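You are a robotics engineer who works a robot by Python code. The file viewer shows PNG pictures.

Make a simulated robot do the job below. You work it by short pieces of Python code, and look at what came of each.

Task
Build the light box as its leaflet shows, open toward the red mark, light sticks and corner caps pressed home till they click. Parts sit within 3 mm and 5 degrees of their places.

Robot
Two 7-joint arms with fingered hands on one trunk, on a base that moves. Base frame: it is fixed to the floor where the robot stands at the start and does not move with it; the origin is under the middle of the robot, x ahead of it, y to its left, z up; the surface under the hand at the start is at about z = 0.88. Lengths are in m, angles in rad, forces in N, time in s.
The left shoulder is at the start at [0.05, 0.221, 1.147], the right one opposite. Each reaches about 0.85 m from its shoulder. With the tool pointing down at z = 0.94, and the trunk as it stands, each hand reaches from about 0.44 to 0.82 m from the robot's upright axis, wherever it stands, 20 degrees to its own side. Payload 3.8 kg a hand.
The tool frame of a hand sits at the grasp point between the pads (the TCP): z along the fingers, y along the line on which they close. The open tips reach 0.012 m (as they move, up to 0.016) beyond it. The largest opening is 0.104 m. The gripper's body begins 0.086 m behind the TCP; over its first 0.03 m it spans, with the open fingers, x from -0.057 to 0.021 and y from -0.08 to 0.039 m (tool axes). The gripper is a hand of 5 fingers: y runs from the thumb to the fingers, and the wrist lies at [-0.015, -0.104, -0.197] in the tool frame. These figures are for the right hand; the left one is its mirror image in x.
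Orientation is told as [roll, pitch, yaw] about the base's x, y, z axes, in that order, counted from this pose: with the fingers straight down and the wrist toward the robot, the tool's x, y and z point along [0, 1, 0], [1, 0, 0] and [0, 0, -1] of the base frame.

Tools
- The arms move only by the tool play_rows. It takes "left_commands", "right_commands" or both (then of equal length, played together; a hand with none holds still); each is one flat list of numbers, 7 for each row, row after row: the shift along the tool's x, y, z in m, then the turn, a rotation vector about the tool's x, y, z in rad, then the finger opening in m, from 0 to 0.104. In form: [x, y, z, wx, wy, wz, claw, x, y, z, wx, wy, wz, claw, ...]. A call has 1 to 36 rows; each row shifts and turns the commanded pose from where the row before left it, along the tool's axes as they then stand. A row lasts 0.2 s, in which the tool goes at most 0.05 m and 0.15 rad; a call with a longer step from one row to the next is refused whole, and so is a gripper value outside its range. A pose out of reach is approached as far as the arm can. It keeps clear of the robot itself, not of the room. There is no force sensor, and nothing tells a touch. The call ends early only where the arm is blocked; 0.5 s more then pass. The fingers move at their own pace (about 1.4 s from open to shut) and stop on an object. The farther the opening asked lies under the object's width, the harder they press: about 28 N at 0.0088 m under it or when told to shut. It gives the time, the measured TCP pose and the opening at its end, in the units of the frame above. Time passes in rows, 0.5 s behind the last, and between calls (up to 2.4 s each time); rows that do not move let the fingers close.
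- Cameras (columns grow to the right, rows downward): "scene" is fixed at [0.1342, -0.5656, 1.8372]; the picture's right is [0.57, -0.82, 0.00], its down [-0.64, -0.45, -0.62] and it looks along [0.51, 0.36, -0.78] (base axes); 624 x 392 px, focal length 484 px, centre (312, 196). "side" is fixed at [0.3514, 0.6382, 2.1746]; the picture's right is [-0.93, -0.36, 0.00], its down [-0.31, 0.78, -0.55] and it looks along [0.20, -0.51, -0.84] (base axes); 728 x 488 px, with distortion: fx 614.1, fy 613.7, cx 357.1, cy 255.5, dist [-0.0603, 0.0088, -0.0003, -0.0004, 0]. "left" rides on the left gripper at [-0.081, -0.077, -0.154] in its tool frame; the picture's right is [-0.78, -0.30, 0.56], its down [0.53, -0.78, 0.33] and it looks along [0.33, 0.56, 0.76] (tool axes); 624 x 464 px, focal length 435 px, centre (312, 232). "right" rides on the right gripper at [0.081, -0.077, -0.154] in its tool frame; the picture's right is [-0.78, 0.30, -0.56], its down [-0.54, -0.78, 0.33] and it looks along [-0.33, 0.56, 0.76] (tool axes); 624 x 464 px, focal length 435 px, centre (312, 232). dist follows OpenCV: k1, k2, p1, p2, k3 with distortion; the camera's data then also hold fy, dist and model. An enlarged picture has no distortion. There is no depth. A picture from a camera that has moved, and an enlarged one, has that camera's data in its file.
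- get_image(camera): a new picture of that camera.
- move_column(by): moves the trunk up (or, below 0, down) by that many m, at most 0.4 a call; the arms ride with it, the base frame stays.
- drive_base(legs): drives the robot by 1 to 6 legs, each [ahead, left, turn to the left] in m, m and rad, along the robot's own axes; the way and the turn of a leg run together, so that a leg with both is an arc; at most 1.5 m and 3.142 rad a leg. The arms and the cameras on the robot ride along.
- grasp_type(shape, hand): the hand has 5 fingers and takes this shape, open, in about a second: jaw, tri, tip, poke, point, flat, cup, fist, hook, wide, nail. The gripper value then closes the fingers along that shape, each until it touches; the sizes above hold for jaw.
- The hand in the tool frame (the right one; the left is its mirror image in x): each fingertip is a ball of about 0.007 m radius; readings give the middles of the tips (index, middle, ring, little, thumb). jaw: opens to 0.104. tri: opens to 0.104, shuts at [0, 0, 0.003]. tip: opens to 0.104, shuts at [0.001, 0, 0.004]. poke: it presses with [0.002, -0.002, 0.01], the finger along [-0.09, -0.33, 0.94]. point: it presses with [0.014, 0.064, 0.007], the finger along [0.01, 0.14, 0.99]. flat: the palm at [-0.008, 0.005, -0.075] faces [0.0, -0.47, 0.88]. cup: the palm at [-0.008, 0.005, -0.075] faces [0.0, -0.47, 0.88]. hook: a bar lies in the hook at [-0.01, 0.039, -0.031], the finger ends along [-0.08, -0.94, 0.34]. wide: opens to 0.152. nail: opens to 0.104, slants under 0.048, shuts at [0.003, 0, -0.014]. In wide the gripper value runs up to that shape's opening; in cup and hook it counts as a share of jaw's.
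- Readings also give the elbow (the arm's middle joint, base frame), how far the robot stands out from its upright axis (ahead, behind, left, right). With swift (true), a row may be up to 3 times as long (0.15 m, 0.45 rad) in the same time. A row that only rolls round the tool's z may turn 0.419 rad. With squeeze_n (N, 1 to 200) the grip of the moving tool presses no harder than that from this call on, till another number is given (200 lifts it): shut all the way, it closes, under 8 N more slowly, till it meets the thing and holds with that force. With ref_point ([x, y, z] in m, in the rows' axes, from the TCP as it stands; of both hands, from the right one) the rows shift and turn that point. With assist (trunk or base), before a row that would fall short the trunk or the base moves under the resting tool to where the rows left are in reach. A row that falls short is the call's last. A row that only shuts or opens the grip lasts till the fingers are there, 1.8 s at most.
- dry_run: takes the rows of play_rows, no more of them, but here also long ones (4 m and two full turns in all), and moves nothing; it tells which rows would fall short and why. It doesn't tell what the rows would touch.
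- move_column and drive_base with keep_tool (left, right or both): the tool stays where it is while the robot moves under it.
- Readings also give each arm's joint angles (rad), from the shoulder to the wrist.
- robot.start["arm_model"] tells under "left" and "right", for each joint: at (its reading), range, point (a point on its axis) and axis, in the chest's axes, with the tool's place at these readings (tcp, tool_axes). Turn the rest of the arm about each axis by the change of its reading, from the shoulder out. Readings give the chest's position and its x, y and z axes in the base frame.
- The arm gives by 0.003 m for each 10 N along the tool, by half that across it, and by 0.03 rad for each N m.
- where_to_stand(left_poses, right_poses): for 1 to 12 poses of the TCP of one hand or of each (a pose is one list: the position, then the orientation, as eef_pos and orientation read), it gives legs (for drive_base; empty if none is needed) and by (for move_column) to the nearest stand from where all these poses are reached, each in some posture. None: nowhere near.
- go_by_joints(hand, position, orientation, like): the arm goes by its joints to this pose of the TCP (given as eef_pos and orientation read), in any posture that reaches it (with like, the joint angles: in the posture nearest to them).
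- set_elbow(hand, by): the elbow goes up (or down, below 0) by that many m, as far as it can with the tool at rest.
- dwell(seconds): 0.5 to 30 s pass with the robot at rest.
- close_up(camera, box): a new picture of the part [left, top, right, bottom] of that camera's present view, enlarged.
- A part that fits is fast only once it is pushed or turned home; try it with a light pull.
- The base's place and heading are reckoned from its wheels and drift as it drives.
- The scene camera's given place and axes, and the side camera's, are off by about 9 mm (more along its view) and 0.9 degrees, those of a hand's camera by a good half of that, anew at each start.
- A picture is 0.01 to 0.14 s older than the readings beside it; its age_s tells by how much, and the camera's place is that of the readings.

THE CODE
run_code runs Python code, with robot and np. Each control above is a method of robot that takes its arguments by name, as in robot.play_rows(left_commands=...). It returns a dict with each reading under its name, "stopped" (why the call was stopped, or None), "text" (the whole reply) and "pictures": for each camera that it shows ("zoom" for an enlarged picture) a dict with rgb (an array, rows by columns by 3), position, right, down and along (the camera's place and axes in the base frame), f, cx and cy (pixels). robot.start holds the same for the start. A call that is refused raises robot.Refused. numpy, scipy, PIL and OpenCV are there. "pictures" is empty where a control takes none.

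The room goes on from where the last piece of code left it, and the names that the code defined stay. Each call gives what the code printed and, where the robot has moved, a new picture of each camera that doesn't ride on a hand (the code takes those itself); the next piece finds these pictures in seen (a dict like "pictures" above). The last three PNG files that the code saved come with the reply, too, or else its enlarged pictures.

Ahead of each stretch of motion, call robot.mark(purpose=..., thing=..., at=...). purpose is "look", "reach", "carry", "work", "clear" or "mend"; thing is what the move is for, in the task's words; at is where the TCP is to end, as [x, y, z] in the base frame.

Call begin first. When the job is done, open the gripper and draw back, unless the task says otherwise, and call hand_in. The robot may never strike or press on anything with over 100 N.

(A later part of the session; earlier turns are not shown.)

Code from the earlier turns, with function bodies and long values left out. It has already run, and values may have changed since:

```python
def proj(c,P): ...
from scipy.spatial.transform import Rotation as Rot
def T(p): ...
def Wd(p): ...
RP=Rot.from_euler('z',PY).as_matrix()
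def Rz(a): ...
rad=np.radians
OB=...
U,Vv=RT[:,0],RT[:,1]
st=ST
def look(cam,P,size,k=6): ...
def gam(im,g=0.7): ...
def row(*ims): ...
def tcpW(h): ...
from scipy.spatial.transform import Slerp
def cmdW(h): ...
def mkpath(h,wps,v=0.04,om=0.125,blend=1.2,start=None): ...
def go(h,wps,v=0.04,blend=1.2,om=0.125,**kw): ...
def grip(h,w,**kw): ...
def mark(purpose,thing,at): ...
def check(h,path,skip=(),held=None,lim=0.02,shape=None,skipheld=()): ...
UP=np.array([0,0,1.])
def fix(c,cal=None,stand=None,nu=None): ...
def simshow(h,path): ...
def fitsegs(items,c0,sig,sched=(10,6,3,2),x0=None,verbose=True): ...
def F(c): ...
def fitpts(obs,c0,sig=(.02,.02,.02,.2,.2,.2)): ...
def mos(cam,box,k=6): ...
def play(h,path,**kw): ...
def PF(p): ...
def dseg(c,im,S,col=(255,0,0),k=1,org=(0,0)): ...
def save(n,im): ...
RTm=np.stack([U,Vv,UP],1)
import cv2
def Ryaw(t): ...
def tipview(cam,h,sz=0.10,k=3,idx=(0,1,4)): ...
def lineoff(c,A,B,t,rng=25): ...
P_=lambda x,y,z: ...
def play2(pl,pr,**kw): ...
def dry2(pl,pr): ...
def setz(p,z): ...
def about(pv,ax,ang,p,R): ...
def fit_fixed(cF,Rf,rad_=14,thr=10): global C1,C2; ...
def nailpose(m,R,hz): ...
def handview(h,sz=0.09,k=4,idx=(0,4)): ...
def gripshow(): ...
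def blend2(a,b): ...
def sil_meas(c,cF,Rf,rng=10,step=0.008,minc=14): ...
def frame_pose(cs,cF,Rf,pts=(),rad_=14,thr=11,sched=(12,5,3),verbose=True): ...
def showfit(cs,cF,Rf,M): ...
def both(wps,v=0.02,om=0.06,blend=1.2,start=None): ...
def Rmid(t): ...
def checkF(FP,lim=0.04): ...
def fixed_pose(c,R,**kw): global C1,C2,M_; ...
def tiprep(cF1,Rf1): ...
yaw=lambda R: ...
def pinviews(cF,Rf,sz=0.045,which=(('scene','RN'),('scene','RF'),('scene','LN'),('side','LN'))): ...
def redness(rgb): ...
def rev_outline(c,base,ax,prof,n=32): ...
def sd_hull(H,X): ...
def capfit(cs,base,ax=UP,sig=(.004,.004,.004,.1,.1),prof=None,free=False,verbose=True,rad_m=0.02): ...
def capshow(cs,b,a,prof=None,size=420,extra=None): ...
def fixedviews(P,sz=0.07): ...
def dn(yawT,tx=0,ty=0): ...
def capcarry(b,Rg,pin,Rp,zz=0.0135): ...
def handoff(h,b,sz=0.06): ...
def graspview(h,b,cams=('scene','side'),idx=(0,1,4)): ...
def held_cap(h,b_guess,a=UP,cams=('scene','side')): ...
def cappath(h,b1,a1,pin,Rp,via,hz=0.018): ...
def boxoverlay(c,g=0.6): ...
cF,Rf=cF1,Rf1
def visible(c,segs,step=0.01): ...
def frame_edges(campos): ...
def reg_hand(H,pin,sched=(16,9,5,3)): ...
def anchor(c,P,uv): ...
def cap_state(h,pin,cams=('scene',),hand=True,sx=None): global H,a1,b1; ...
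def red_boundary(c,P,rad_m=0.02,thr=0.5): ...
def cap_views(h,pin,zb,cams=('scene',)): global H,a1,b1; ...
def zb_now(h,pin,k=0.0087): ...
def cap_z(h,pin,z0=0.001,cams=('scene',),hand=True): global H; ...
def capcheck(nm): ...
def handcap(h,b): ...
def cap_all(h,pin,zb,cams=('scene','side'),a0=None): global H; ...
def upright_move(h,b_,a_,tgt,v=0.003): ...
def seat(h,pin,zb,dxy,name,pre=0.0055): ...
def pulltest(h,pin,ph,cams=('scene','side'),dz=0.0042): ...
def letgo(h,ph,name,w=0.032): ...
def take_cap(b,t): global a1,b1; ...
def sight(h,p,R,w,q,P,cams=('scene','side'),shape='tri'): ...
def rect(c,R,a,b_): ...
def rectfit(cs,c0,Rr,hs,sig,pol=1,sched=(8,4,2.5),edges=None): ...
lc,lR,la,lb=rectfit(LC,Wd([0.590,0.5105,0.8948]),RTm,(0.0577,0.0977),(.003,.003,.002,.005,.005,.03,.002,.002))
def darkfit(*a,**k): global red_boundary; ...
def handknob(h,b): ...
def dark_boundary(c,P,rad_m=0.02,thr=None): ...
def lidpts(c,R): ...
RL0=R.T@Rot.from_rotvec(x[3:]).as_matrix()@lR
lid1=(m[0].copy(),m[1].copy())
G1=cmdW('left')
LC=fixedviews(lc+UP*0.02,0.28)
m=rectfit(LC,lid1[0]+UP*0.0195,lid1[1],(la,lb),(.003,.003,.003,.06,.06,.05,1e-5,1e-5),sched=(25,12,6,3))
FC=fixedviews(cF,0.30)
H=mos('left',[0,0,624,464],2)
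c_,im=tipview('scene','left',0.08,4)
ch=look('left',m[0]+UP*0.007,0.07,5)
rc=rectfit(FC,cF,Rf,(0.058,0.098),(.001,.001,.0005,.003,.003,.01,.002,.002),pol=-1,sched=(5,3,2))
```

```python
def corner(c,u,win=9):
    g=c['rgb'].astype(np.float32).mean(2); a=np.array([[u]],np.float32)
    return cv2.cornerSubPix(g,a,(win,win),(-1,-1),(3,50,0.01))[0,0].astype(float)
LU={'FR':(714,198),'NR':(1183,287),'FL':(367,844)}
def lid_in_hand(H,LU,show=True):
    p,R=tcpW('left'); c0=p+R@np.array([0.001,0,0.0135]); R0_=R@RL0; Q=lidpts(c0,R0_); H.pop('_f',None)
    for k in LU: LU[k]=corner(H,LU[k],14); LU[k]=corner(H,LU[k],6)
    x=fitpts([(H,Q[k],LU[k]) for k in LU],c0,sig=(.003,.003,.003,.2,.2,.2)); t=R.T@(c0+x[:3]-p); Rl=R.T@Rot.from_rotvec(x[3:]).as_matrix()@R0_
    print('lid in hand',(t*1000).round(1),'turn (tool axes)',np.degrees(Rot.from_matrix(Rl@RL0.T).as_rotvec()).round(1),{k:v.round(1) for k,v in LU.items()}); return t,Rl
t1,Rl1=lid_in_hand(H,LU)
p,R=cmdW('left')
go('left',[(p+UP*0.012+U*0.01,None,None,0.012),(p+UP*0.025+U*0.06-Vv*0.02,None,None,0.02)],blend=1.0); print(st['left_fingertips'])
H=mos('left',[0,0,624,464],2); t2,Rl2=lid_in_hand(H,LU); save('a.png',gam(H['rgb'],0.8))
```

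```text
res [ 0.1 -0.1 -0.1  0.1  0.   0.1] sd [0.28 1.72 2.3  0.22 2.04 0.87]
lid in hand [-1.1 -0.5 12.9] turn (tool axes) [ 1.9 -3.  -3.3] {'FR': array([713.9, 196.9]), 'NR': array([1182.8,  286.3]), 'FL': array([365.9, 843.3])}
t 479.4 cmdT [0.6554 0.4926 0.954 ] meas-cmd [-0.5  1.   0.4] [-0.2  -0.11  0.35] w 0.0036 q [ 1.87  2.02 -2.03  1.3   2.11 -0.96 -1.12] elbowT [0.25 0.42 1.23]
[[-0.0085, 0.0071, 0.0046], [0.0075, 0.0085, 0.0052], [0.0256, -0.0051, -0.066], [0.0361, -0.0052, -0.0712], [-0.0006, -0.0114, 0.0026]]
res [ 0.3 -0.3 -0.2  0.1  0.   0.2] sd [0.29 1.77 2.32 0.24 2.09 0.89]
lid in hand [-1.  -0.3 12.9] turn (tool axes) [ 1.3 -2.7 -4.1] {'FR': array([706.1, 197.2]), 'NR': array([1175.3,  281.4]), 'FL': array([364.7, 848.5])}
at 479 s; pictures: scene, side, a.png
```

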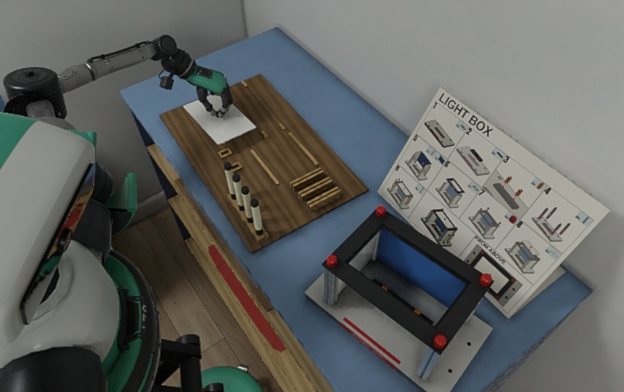

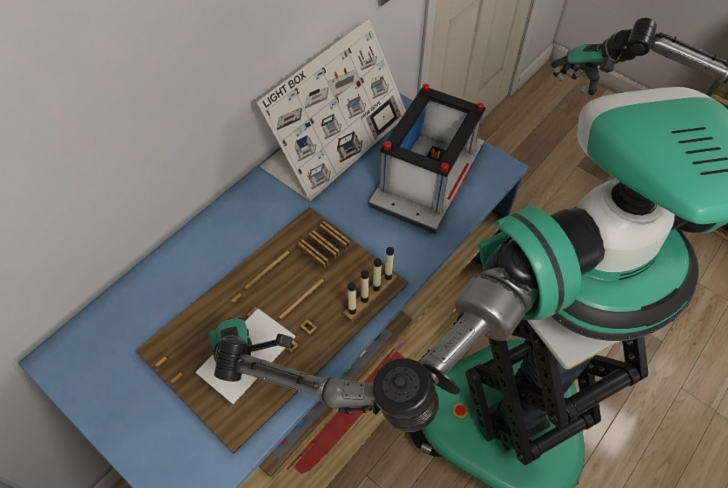

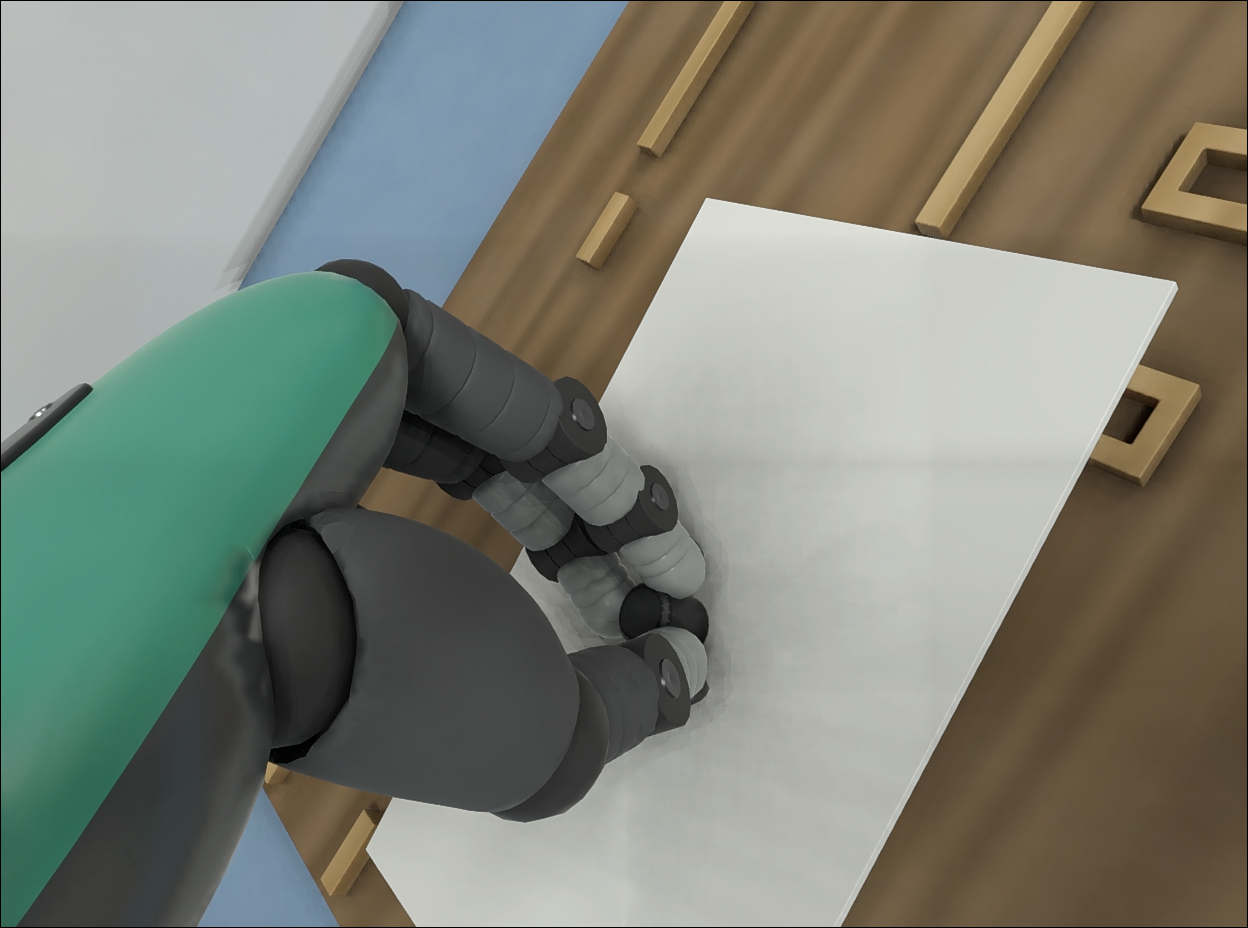

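```python
def lidsegs(c,R,C,th=0.0035):
    S=[]
    for (A,B),n in zip(rect(c,R,0.0579,0.0978),([1,0,0],[0,-1,0],[-1,0,0],[0,1,0])):
        S.append((A,B,(c,1)))
        if (C-A)@(R@np.array(n,float))>0.15*np.linalg.norm(C-A): S.append((A-R[:,2]*th,B-R[:,2]*th,(c,1)))
    return S
def lidfit(c0,R0_,sched=(14,8,4,2),sig=(.003,.003,.003,.04,.04,.04),show=True):
    cs=fixedviews(c0,0.28); x=fitsegs([(c,lidsegs(c0,R0_,F(c)['position'])) for c in cs],c0,sig,sched=sched)
    c1=c0+x[:3]; R1=Rot.from_rotvec(x[3:]).as_matrix()@R0_
    if show: save('a.png',row(*[dseg(c,gam(c['rgb'],0.7).copy(),lidsegs(c1,R1,F(c)['position'])) for c in cs]))
    return c1,R1,cs
p,R=cmdW('left'); pl_,Rl_=G1[0],G1[1]
c0=m[0]+(p-(G1[0]+UP*0.02))+RTm@np.array([0.0015,0,0.001])
c1,R1,cs=lidfit(c0,m[1]); print(T(c1),np.degrees(Rot.from_matrix(RTm.T@R1).as_rotvec()))
```

```text
fit [0.07 1.74 1.33] [-0.97  0.8   0.52] sd [0.09 0.06 0.12 0.07 0.12 0.07] [(175, 0.22), (128, 0.41)]
[0.6488 0.4912 0.9409] [-2.1509  3.8513  3.7614]
at 479 s; pictures: a.png
```

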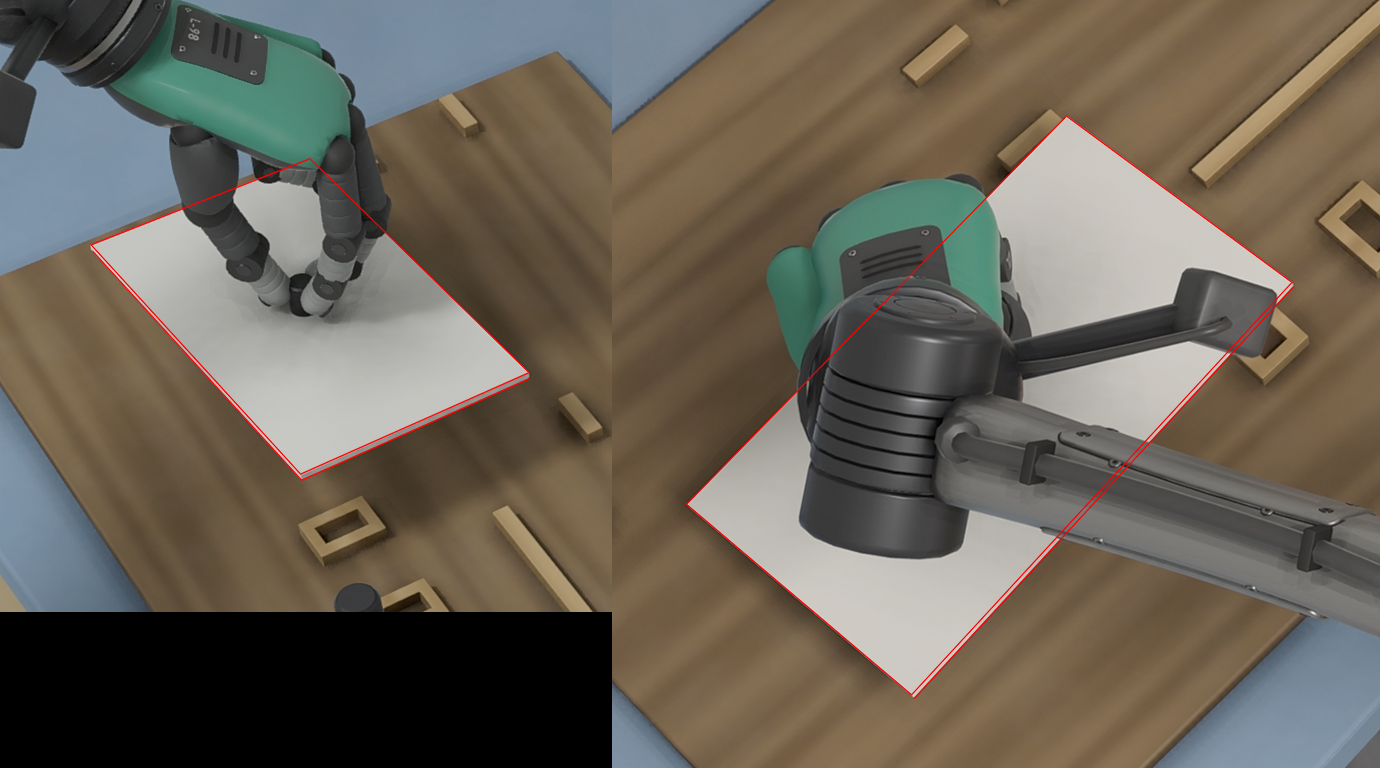

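```python
p,R=cmdW('left'); tl=R.T@(c1-p); RL=R.T@R1
cR,RR=rc[0].copy(),Rf@Rz(rad(0.07)) if False else rc[1]; cR[2]=cF[2]
RR=RP@Rz(rad(-0.1)) if np.shape(Rz(0.1))==(3,3) else None
Rp=RR@RL.T; pe=cR+UP*0.030-Rp@tl+RP@np.array([-0.0045,0.003,-0.0015])
S=lambda t:Slerp([0,1],Rot.from_matrix([R,Rp]))(t).as_matrix()
pb=mkpath('left',[(Wd([0.685,0.42,1.02]),S(0.1),None),(Wd([0.71,0.22,1.135]),S(0.5),None),(Wd([0.715,0.0,1.145]),S(0.85),None),(pe+UP*0.028,Rp,None),(pe,Rp,None,0.012)],v=0.033,blend=1.6)
held=np.array([np.r_[tl+RL@np.array([x,y,-0.002]),0.004] for x in np.linspace(-.058,.058,9) for y in np.linspace(-.098,.098,15)])
lidbox=OB.pop('lid',None); knobbox=OB.pop('knob',None)
check('left',pb,held=held,lim=0.035); simshow('left',pb); print(T(pe))
```

```text
29 rows; near: {'held-capLN': (8.8, 28), 'held-capLF': (13.4, 28), 'held-capRN': (12.4, 28), 'held-PLN': (11.1, 28), 'held-capRF': (16.3, 28), 'held-PRN': (14.0, 28), 'held-PLF': (14.9, 28), 'held-PRF': (17.3, 28), 'held-frN': (22.3, 28), 'held-frF': (22.3, 28), 'held-frL': (22.3, 28), 'held-frR': (22.3, 28), 'held-pL': (34.2, 28)}
sim: err 0.0 arm near {} end q [ 1.64  0.53 -1.52  1.76  0.94 -1.47  1.24] margins [1.1  0.53 0.54 0.34 0.76 0.51 1.76] elbow end [0.571 0.161 1.281]
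[ 0.7045 -0.2039  1.108 ]
at 479 s; pictures: none, as the robot has not moved
```

```python
play('left',pb); print(st['left_fingertips'])
H=mos('left',[0,0,624,464],2); save('b.png',gam(H['rgb'],0.7))
c2,R2,cs=lidfit(cR+UP*0.030,RR,sched=(24,14,8,4,2),sig=(.005,.005,.005,.04,.04,.05))
def lidrel(c,R): print('lid rel. recess',(RP.T@(c-cR)*1000).round(2),np.degrees(Rot.from_matrix(RR.T@R).as_rotvec()).round(2))
lidrel(c2,R2)
```

```text
t 485.6 cmdT [ 0.7045 -0.2039  1.108 ] meas-cmd [ 0.6 -0.1  2.6] [-0.38 -0.11 -0.04] w 0.0044 q [ 1.67  0.55 -1.57  1.76  0.96 -1.43  1.26] elbowT [0.55 0.17 1.29]
[[-0.008, 0.0076, 0.0037], [0.0082, 0.0084, 0.0042], [0.0256, -0.0051, -0.066], [0.0361, -0.0052, -0.0712], [-0.001, -0.0114, 0.0026]]
fit [0.9  0.63 0.48] [-1.04  0.07  0.16] sd [0.1  0.07 0.19 0.12 0.12 0.07] [(106, 0.14), (161, 0.49)]
lid rel. recess [ 0.83  0.73 30.48] [-1.05 -0.05  0.16]
at 486 s; pictures: scene, side, b.png, a.png
```

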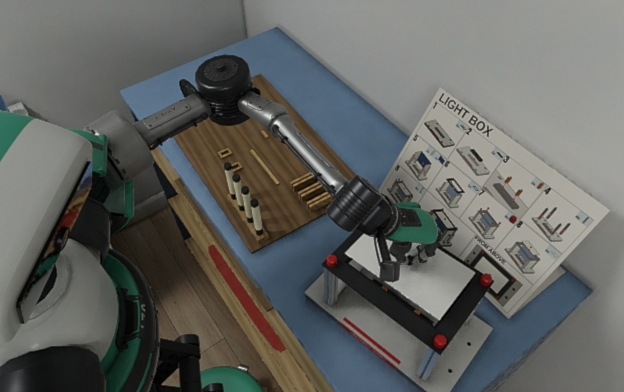

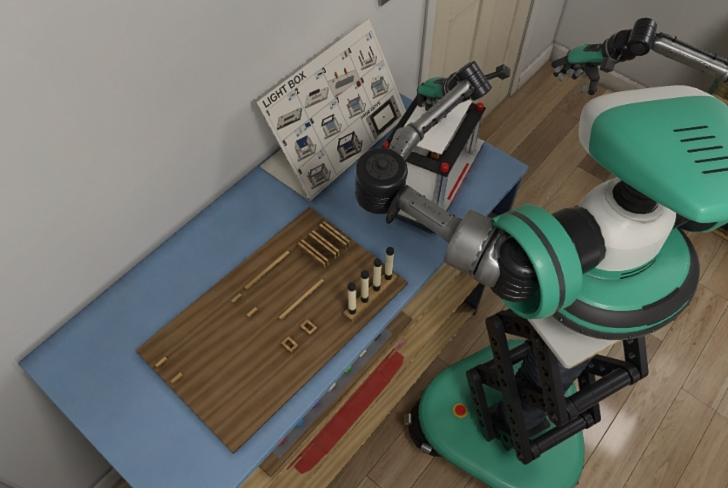

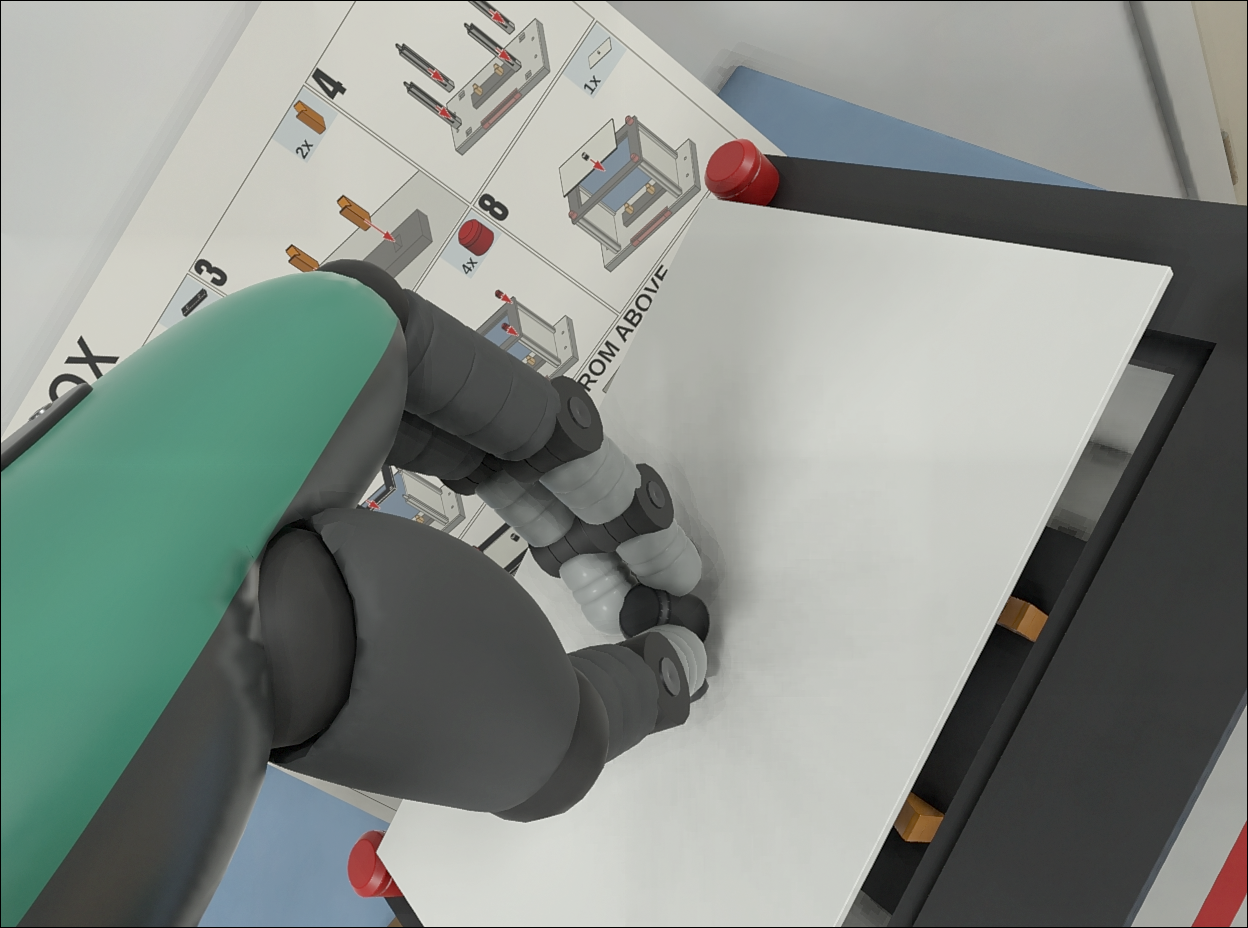

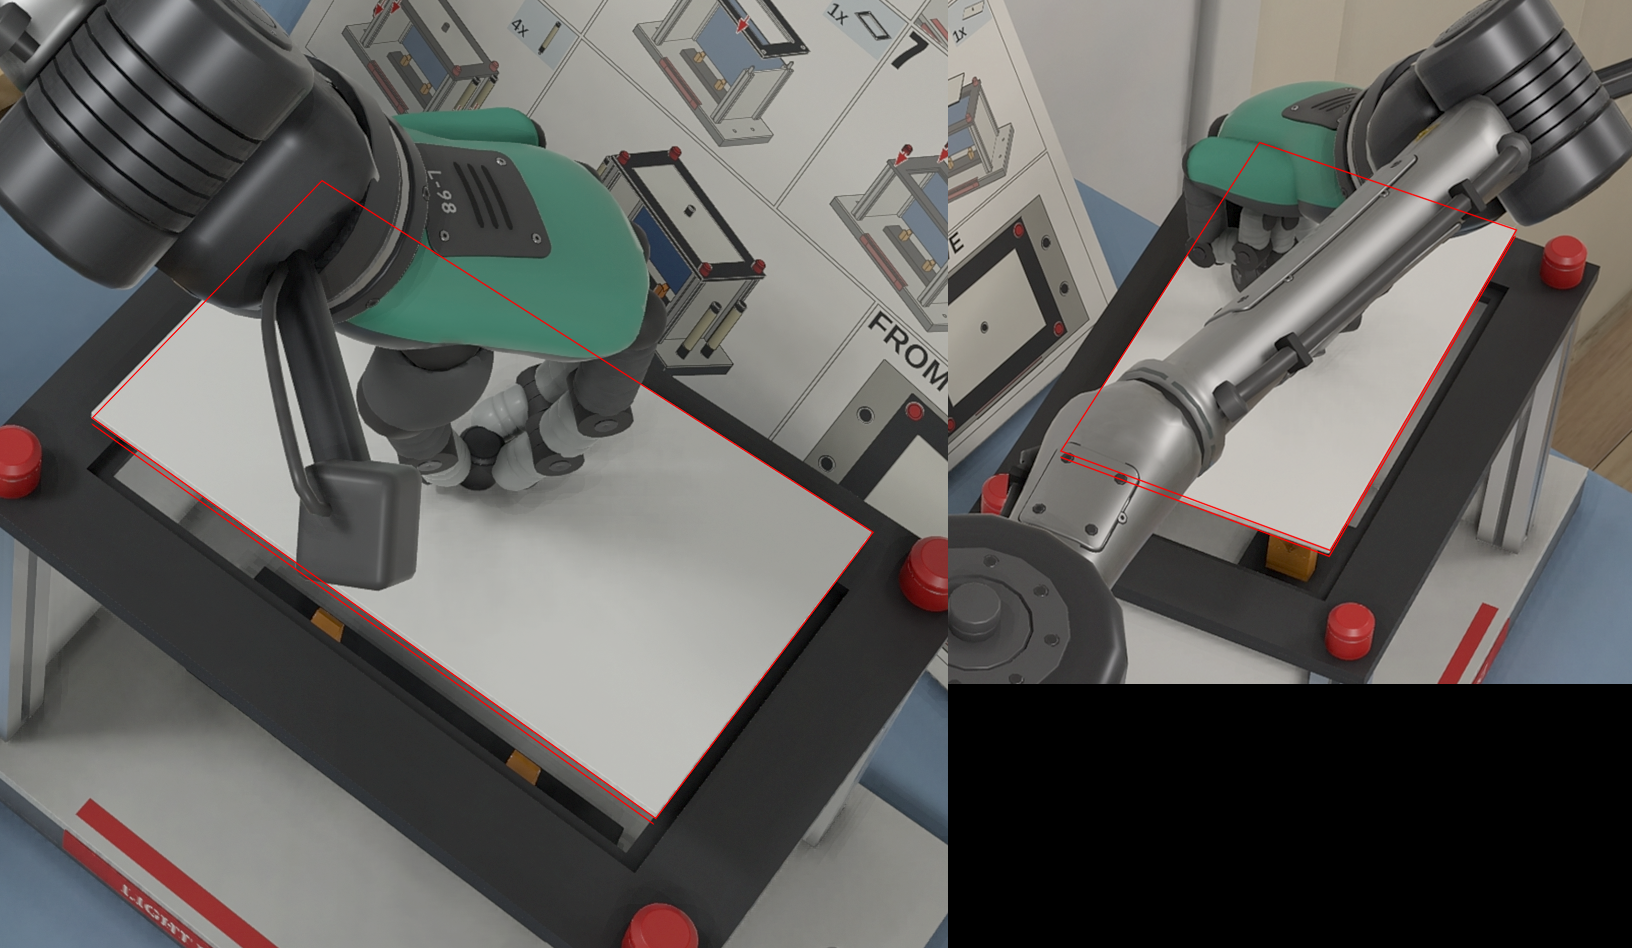

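```python
def lidsil(c,R,C,th=0.003,a=0.0579,b_=0.0978):
    S=[]
    for (A,B),n in zip(rect(c,R,a,b_),([1,0,0],[0,-1,0],[-1,0,0],[0,1,0])):
        d=R[:,2]*th*((C-A)@(R@np.array(n,float))>0); S.append((A-d,B-d,(c,1)))
    return S
def cut(c,S,step=0.012,bright=None):
    """only the pieces whose inside is white and whose outside is darker"""
    f=F(c); g=c['rgb'].astype(float).mean(2); out=[]
    for A,B,(ci,s) in S:
        n=int(np.linalg.norm(B-A)/step); d=(B-A)/np.linalg.norm(B-A); inn=(ci-A)-d*((ci-A)@d); inn[2]=0; inn/=np.linalg.norm(inn)
        for i in range(n):
            a,b_=A+(B-A)*i/n,A+(B-A)*(i+1)/n; ok=True
            for P in(a,b_):
                u=np.round(proj(f,[P+inn*0.008+UP*0.002,P-inn*0.004])).astype(int)
                if u.min()<2 or u[:,0].max()>g.shape[1]-3 or u[:,1].max()>g.shape[0]-3: ok=False; break
                vi,vo=g[u[0,1],u[0,0]],g[u[1,1],u[1,0]]
                if vi<(bright or 135) or vo>vi-35: ok=False
            if ok: out.append((a,b_,(ci,s)))
    return out
def lidfit(c0,R0_,cs=None,th=0.003,sched=(10,6,3,2),sig=(.003,.003,.003,.04,.04,.04),show=True):
    cs=cs or fixedviews(c0,0.28)
    for it in range(2):
        x=fitsegs([(c,cut(c,lidsil(c0,R0_,F(c)['position'],th))) for c in cs],c0,sig,sched=sched,verbose=it==1)
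        c0=c0+x[:3]; R0_=Rot.from_rotvec(x[3:]).as_matrix()@R0_; sched=sched[-3:]
    if show: save('a.png',row(*[dseg(c,gam(c['rgb'],0.7).copy(),cut(c,lidsil(c0,R0_,F(c)['position'],th))) for c in cs[:2]]))
    return c0,R0_,cs
for th in (0.002,0.003,0.004):
    c3,R3,_=lidfit(c2+UP*0.001,RR,cs,th=th); lidrel(c3,R3)
c3,R3,_=lidfit(c2+UP*0.001,RR,cs,th=0.003)
```

```text
fit [ 0.01  0.01 -0.02] [ 0.01 -0.01  0.02] sd [0.14 0.09 0.36 0.2  0.21 0.09] [(163, 0.16), (100, 0.14)]
lid rel. recess [ 0.77  1.05 31.52] [-0.7   1.03  0.31]
fit [-0.39 -0.01  1.1 ] [ 0.61 -0.27  0.28] sd [0.13 0.07 0.34 0.18 0.2  0.08] [(172, 0.07), (100, 0.13)]
lid rel. recess [ 0.69  0.93 32.35] [-0.87  1.44  0.24]
fit [ 0.07  0.01 -0.19] [0.18 0.03 0.09] sd [0.16 0.08 0.39 0.21 0.21 0.1 ] [(172, 0.12), (100, 0.27)]
lid rel. recess [ 1.16  1.06 31.66] [-1.16  2.15  0.13]
fit [-0.39 -0.01  1.1 ] [ 0.61 -0.27  0.28] sd [0.13 0.07 0.34 0.18 0.2  0.08] [(172, 0.07), (100, 0.13)]
at 486 s; pictures: a.png
```

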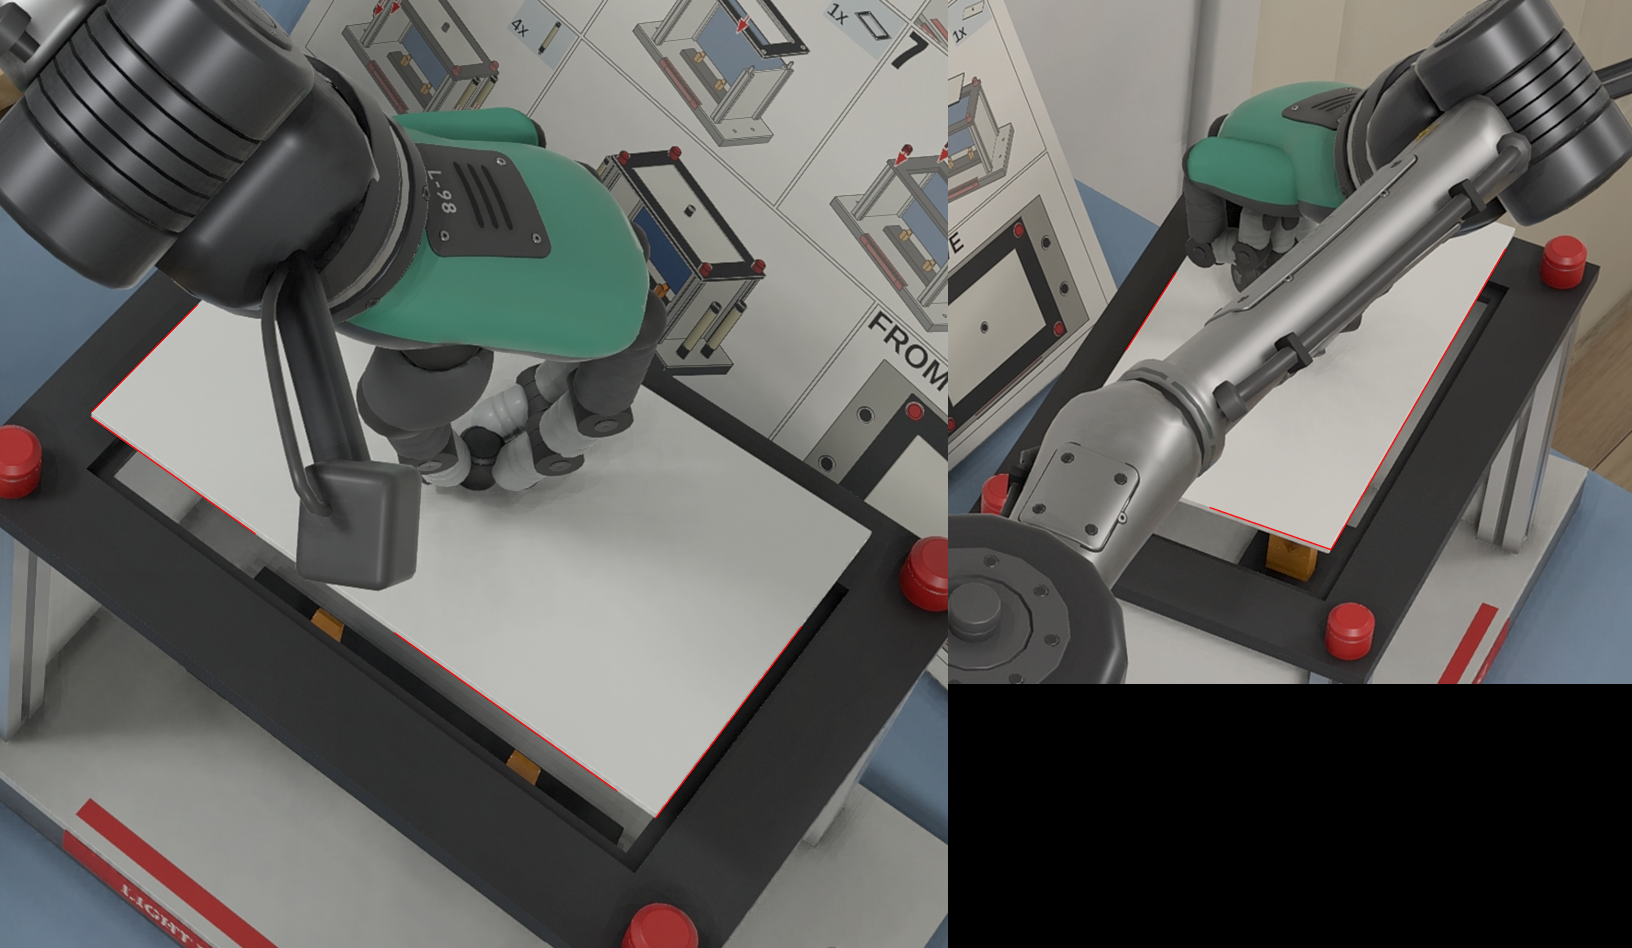

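```python
def lidmove(c,R,dz,off=(0,0),v=0.008,rot=True):
    p,Rh=cmdW('left'); M=RR@R.T if rot else np.eye(3); go('left',[(cR+RP@np.r_[off,0]/1000+UP*dz+M@(p-c),M@Rh,None,v)],blend=0.8,om=0.02)
Rm=RR@Rot.from_rotvec(np.radians([-0.8,1.1,0.25])).as_matrix(); cm=cR+RP@np.array([0.8,1.0,31.7])/1000
lidmove(cm,Rm,0.0085)
c3,R3,cs=lidfit(cR+UP*0.0085,RR,sched=(6,4,3,2)); lidrel(c3,R3)
H=mos('left',[0,0,624,464],3); save('b.png',cv2.resize(gam(H['rgb'],0.55),None,fx=0.75,fy=0.75,interpolation=cv2.INTER_AREA))
```

```text
t 486.8 cmdT [ 0.7039 -0.2052  1.0848] meas-cmd [0.8 0.6 1.6] [-0.07 -0.04  0.12] w 0.0039 q [ 1.64  0.53 -1.6   1.76  0.91 -1.43  1.29] elbowT [0.55 0.17 1.28]
fit [ 0.01  0.   -0.02] [0.01 0.   0.01] sd [0.16 0.09 0.42 0.24 0.23 0.11] [(138, 0.12), (94, 0.2)]
lid rel. recess [0.05 1.04 8.14] [0.54 0.03 0.43]
at 487 s; pictures: scene, side, a.png, b.png
```

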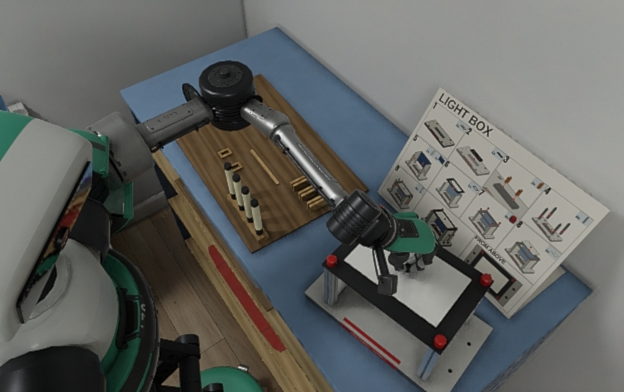

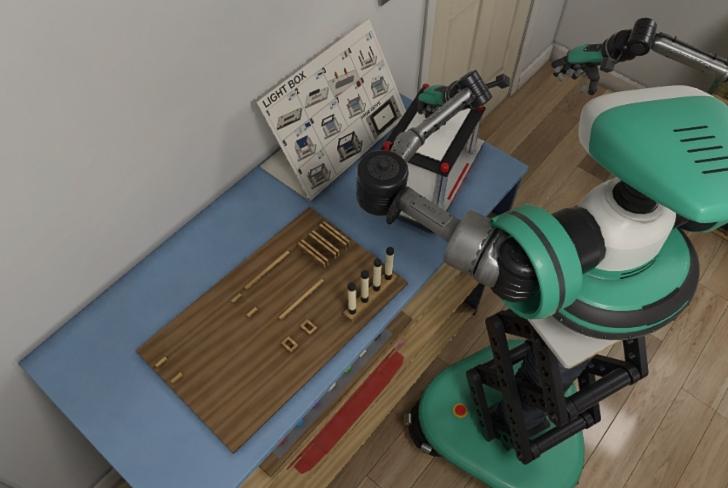

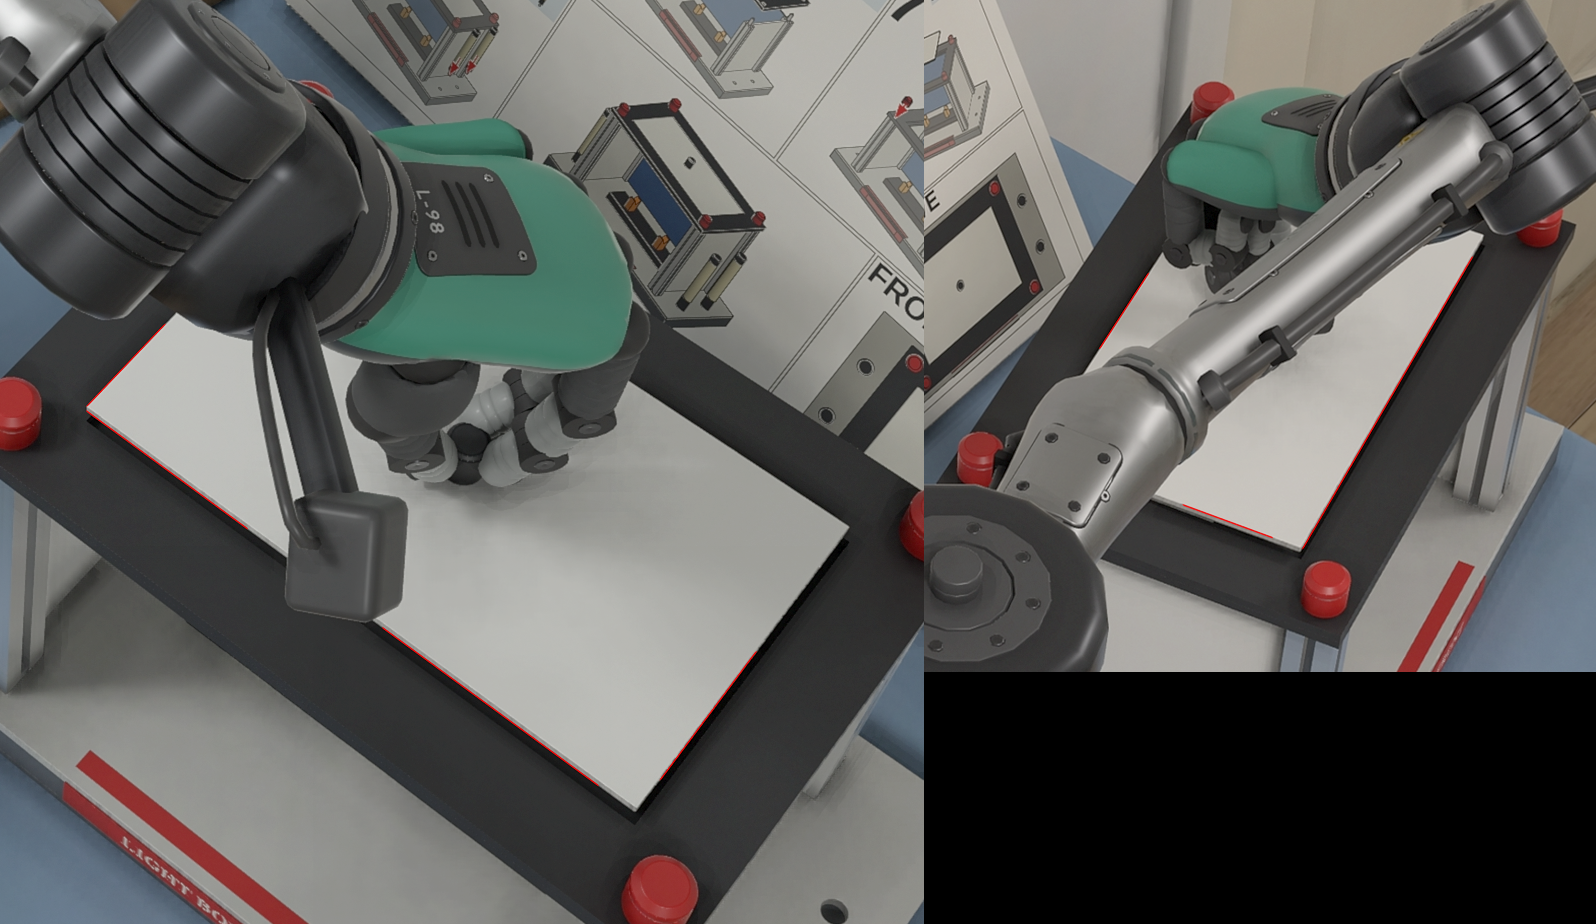

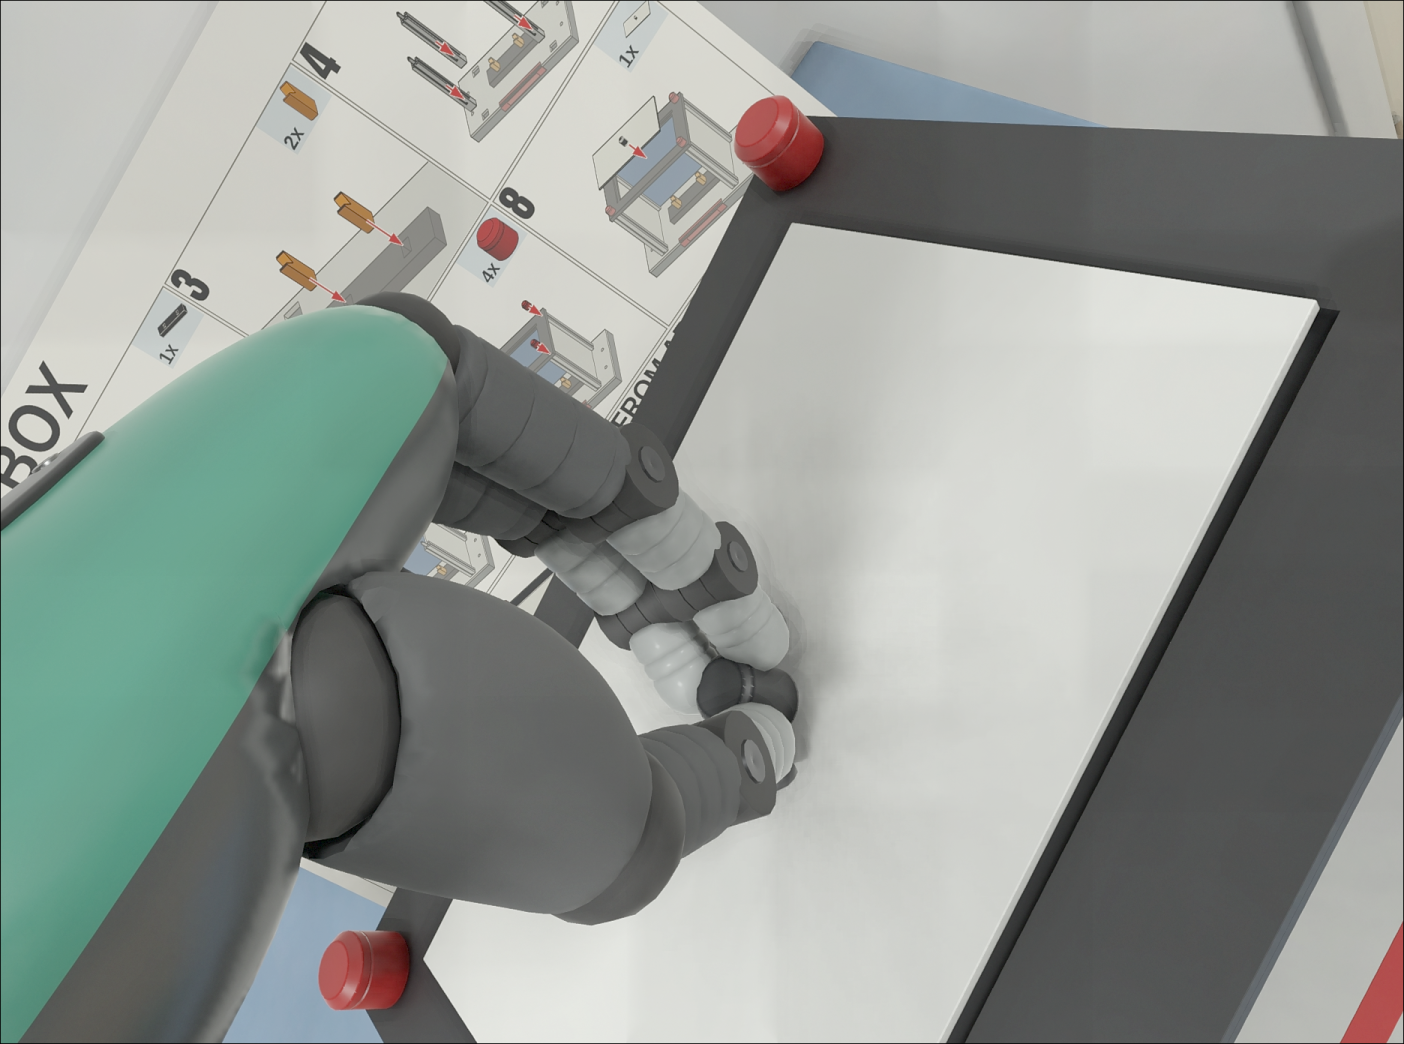

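```python
def cornerviews(c,R,items,th=0.003,hw=22,k=8,a=0.0579,b_=0.0978):
    L=[]; SG={'NL':(-1,1),'NR':(-1,-1),'FR':(1,-1),'FL':(1,1)}
    for cc,nm in items:
        P=c+R@np.array([SG[nm][0]*a,SG[nm][1]*b_,0]); f=F(cc); u=proj(f,P)[0]; s=f['f']/((P-f['position'])@f['along'])/1000; h_=int(9*s); l,t=int(u[0])-h_,int(u[1])-h_; kk=180/h_
        im=cv2.resize(gam(cc['rgb'],0.5)[t:t+2*h_,l:l+2*h_],None,fx=kk,fy=kk,interpolation=cv2.INTER_CUBIC).copy()
        dseg(cc,im,rect(c,R,a,b_),(255,0,0),kk,(l,t)); dseg(cc,im,rect(c-R[:,2]*th,R,a,b_),(0,160,255),kk,(l,t)); dseg(cc,im,rect(cR,RR,rc[2],rc[3]),(0,255,0),kk,(l,t)); L.append(im)
    return L
S=visible(H,rect(cR,RR,rc[2],rc[3])[2:3]+rect(cF,Rf,.0877,.1277)[:2]+[s for n in('RF','LF') for s in []])
L=cornerviews(c3,R3,[(cs[0],'NL'),(cs[0],'NR'),(cs[0],'FR'),(cs[1],'NL'),(cs[1],'NR')]); save('a.png',row(*L))
```

```text
at 487 s; pictures: a.png
```

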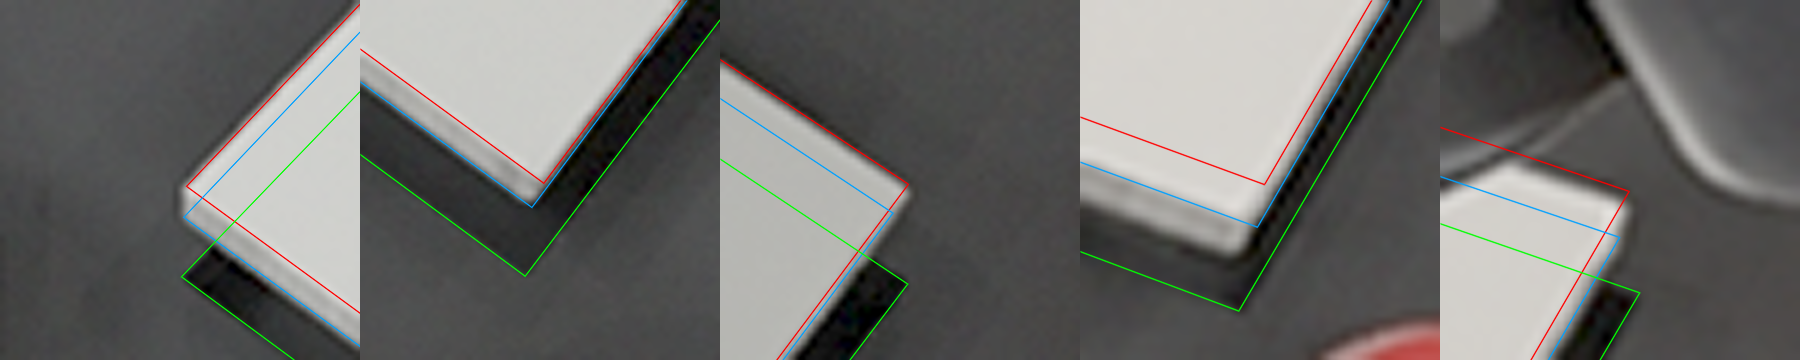

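```python
def cpt(c,R,nm,bot=False,th=0.003,a=0.0579,b_=0.0978):
    SG={'NL':(-1,1),'NR':(-1,-1),'FR':(1,-1),'FL':(1,1)}; return c+R@np.array([SG[nm][0]*a,SG[nm][1]*b_,-th*bot])
obs=[]
for cc,nm,bot,d in[(cs[0],'NL',0,(-5,0)),(cs[0],'NR',1,(-2,-2)),(cs[0],'FR',0,(3,2)),(cs[1],'NL',1,(-15,31)),(cs[1],'NR',0,(3,14))]:
    P=cpt(c3,R3,nm,bot); f=F(cc); s=f['f']/((P-f['position'])@f['along'])/1000; obs.append((cc,P,proj(f,P)[0]+np.array(d)/20*s))
x=fitpts(obs,c3,sig=(.003,.003,.003,.04,.04,.04)); c4=c3+x[:3]; R4=Rot.from_rotvec(x[3:]).as_matrix()@R3; lidrel(c4,R4)
def sil2(cc,c,R): 
    S=cut(cc,lidsil(c,R,F(cc)['position']),step=0.008,bright=115); return S
x=fitsegs([(cc,sil2(cc,c4,R4)) for cc in cs],c4,(.003,.003,.003,.04,.04,.04),sched=(2,1.5,1.5)); c5=c4+x[:3]; R5=Rot.from_rotvec(x[3:]).as_matrix()@R4; lidrel(c5,R5)
L=cornerviews(c5,R5,[(cs[0],'NL'),(cs[0],'NR'),(cs[0],'FR'),(cs[1],'NL'),(cs[1],'NR')]); save('a.png',row(*L))
# hand camera, registered on the frame
S=visible(H,[rect(cR,RR,rc[2],rc[3])[2],frame_edges(fix(H)['position'])[0]]+[frame_edges(fix(H)['position'])[i] for i in range(len(frame_edges(fix(H)['position'])))][:0]+[rect(cF,Rf,.0877,.1277)[1]])
H.pop('_f',None); im=dseg(H,gam(H['rgb'],0.55).copy(),S+rect(c5,R5,.0579,.0978)); save('b.png',cv2.resize(im,None,fx=0.75,fy=0.75,interpolation=cv2.INTER_AREA))
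```

```text
res [ 0.8  0.9 -1.1  0.1 -0.5 -0.3 -0.3 -0.9 -0.5 -0.6] sd [0.21 0.16 0.44 0.19 0.36 0.11]
lid rel. recess [0.27 1.23 7.38] [ 0.1  -0.16  0.22]
fit [ 0.22 -0.17 -0.45] [-0.14  0.36 -0.06] sd [0.12 0.06 0.23 0.14 0.11 0.07] [(212, 0.1), (96, 0.19)]
lid rel. recess [0.51 1.08 6.93] [-0.08  0.18  0.16]
at 487 s; pictures: a.png, b.png
```

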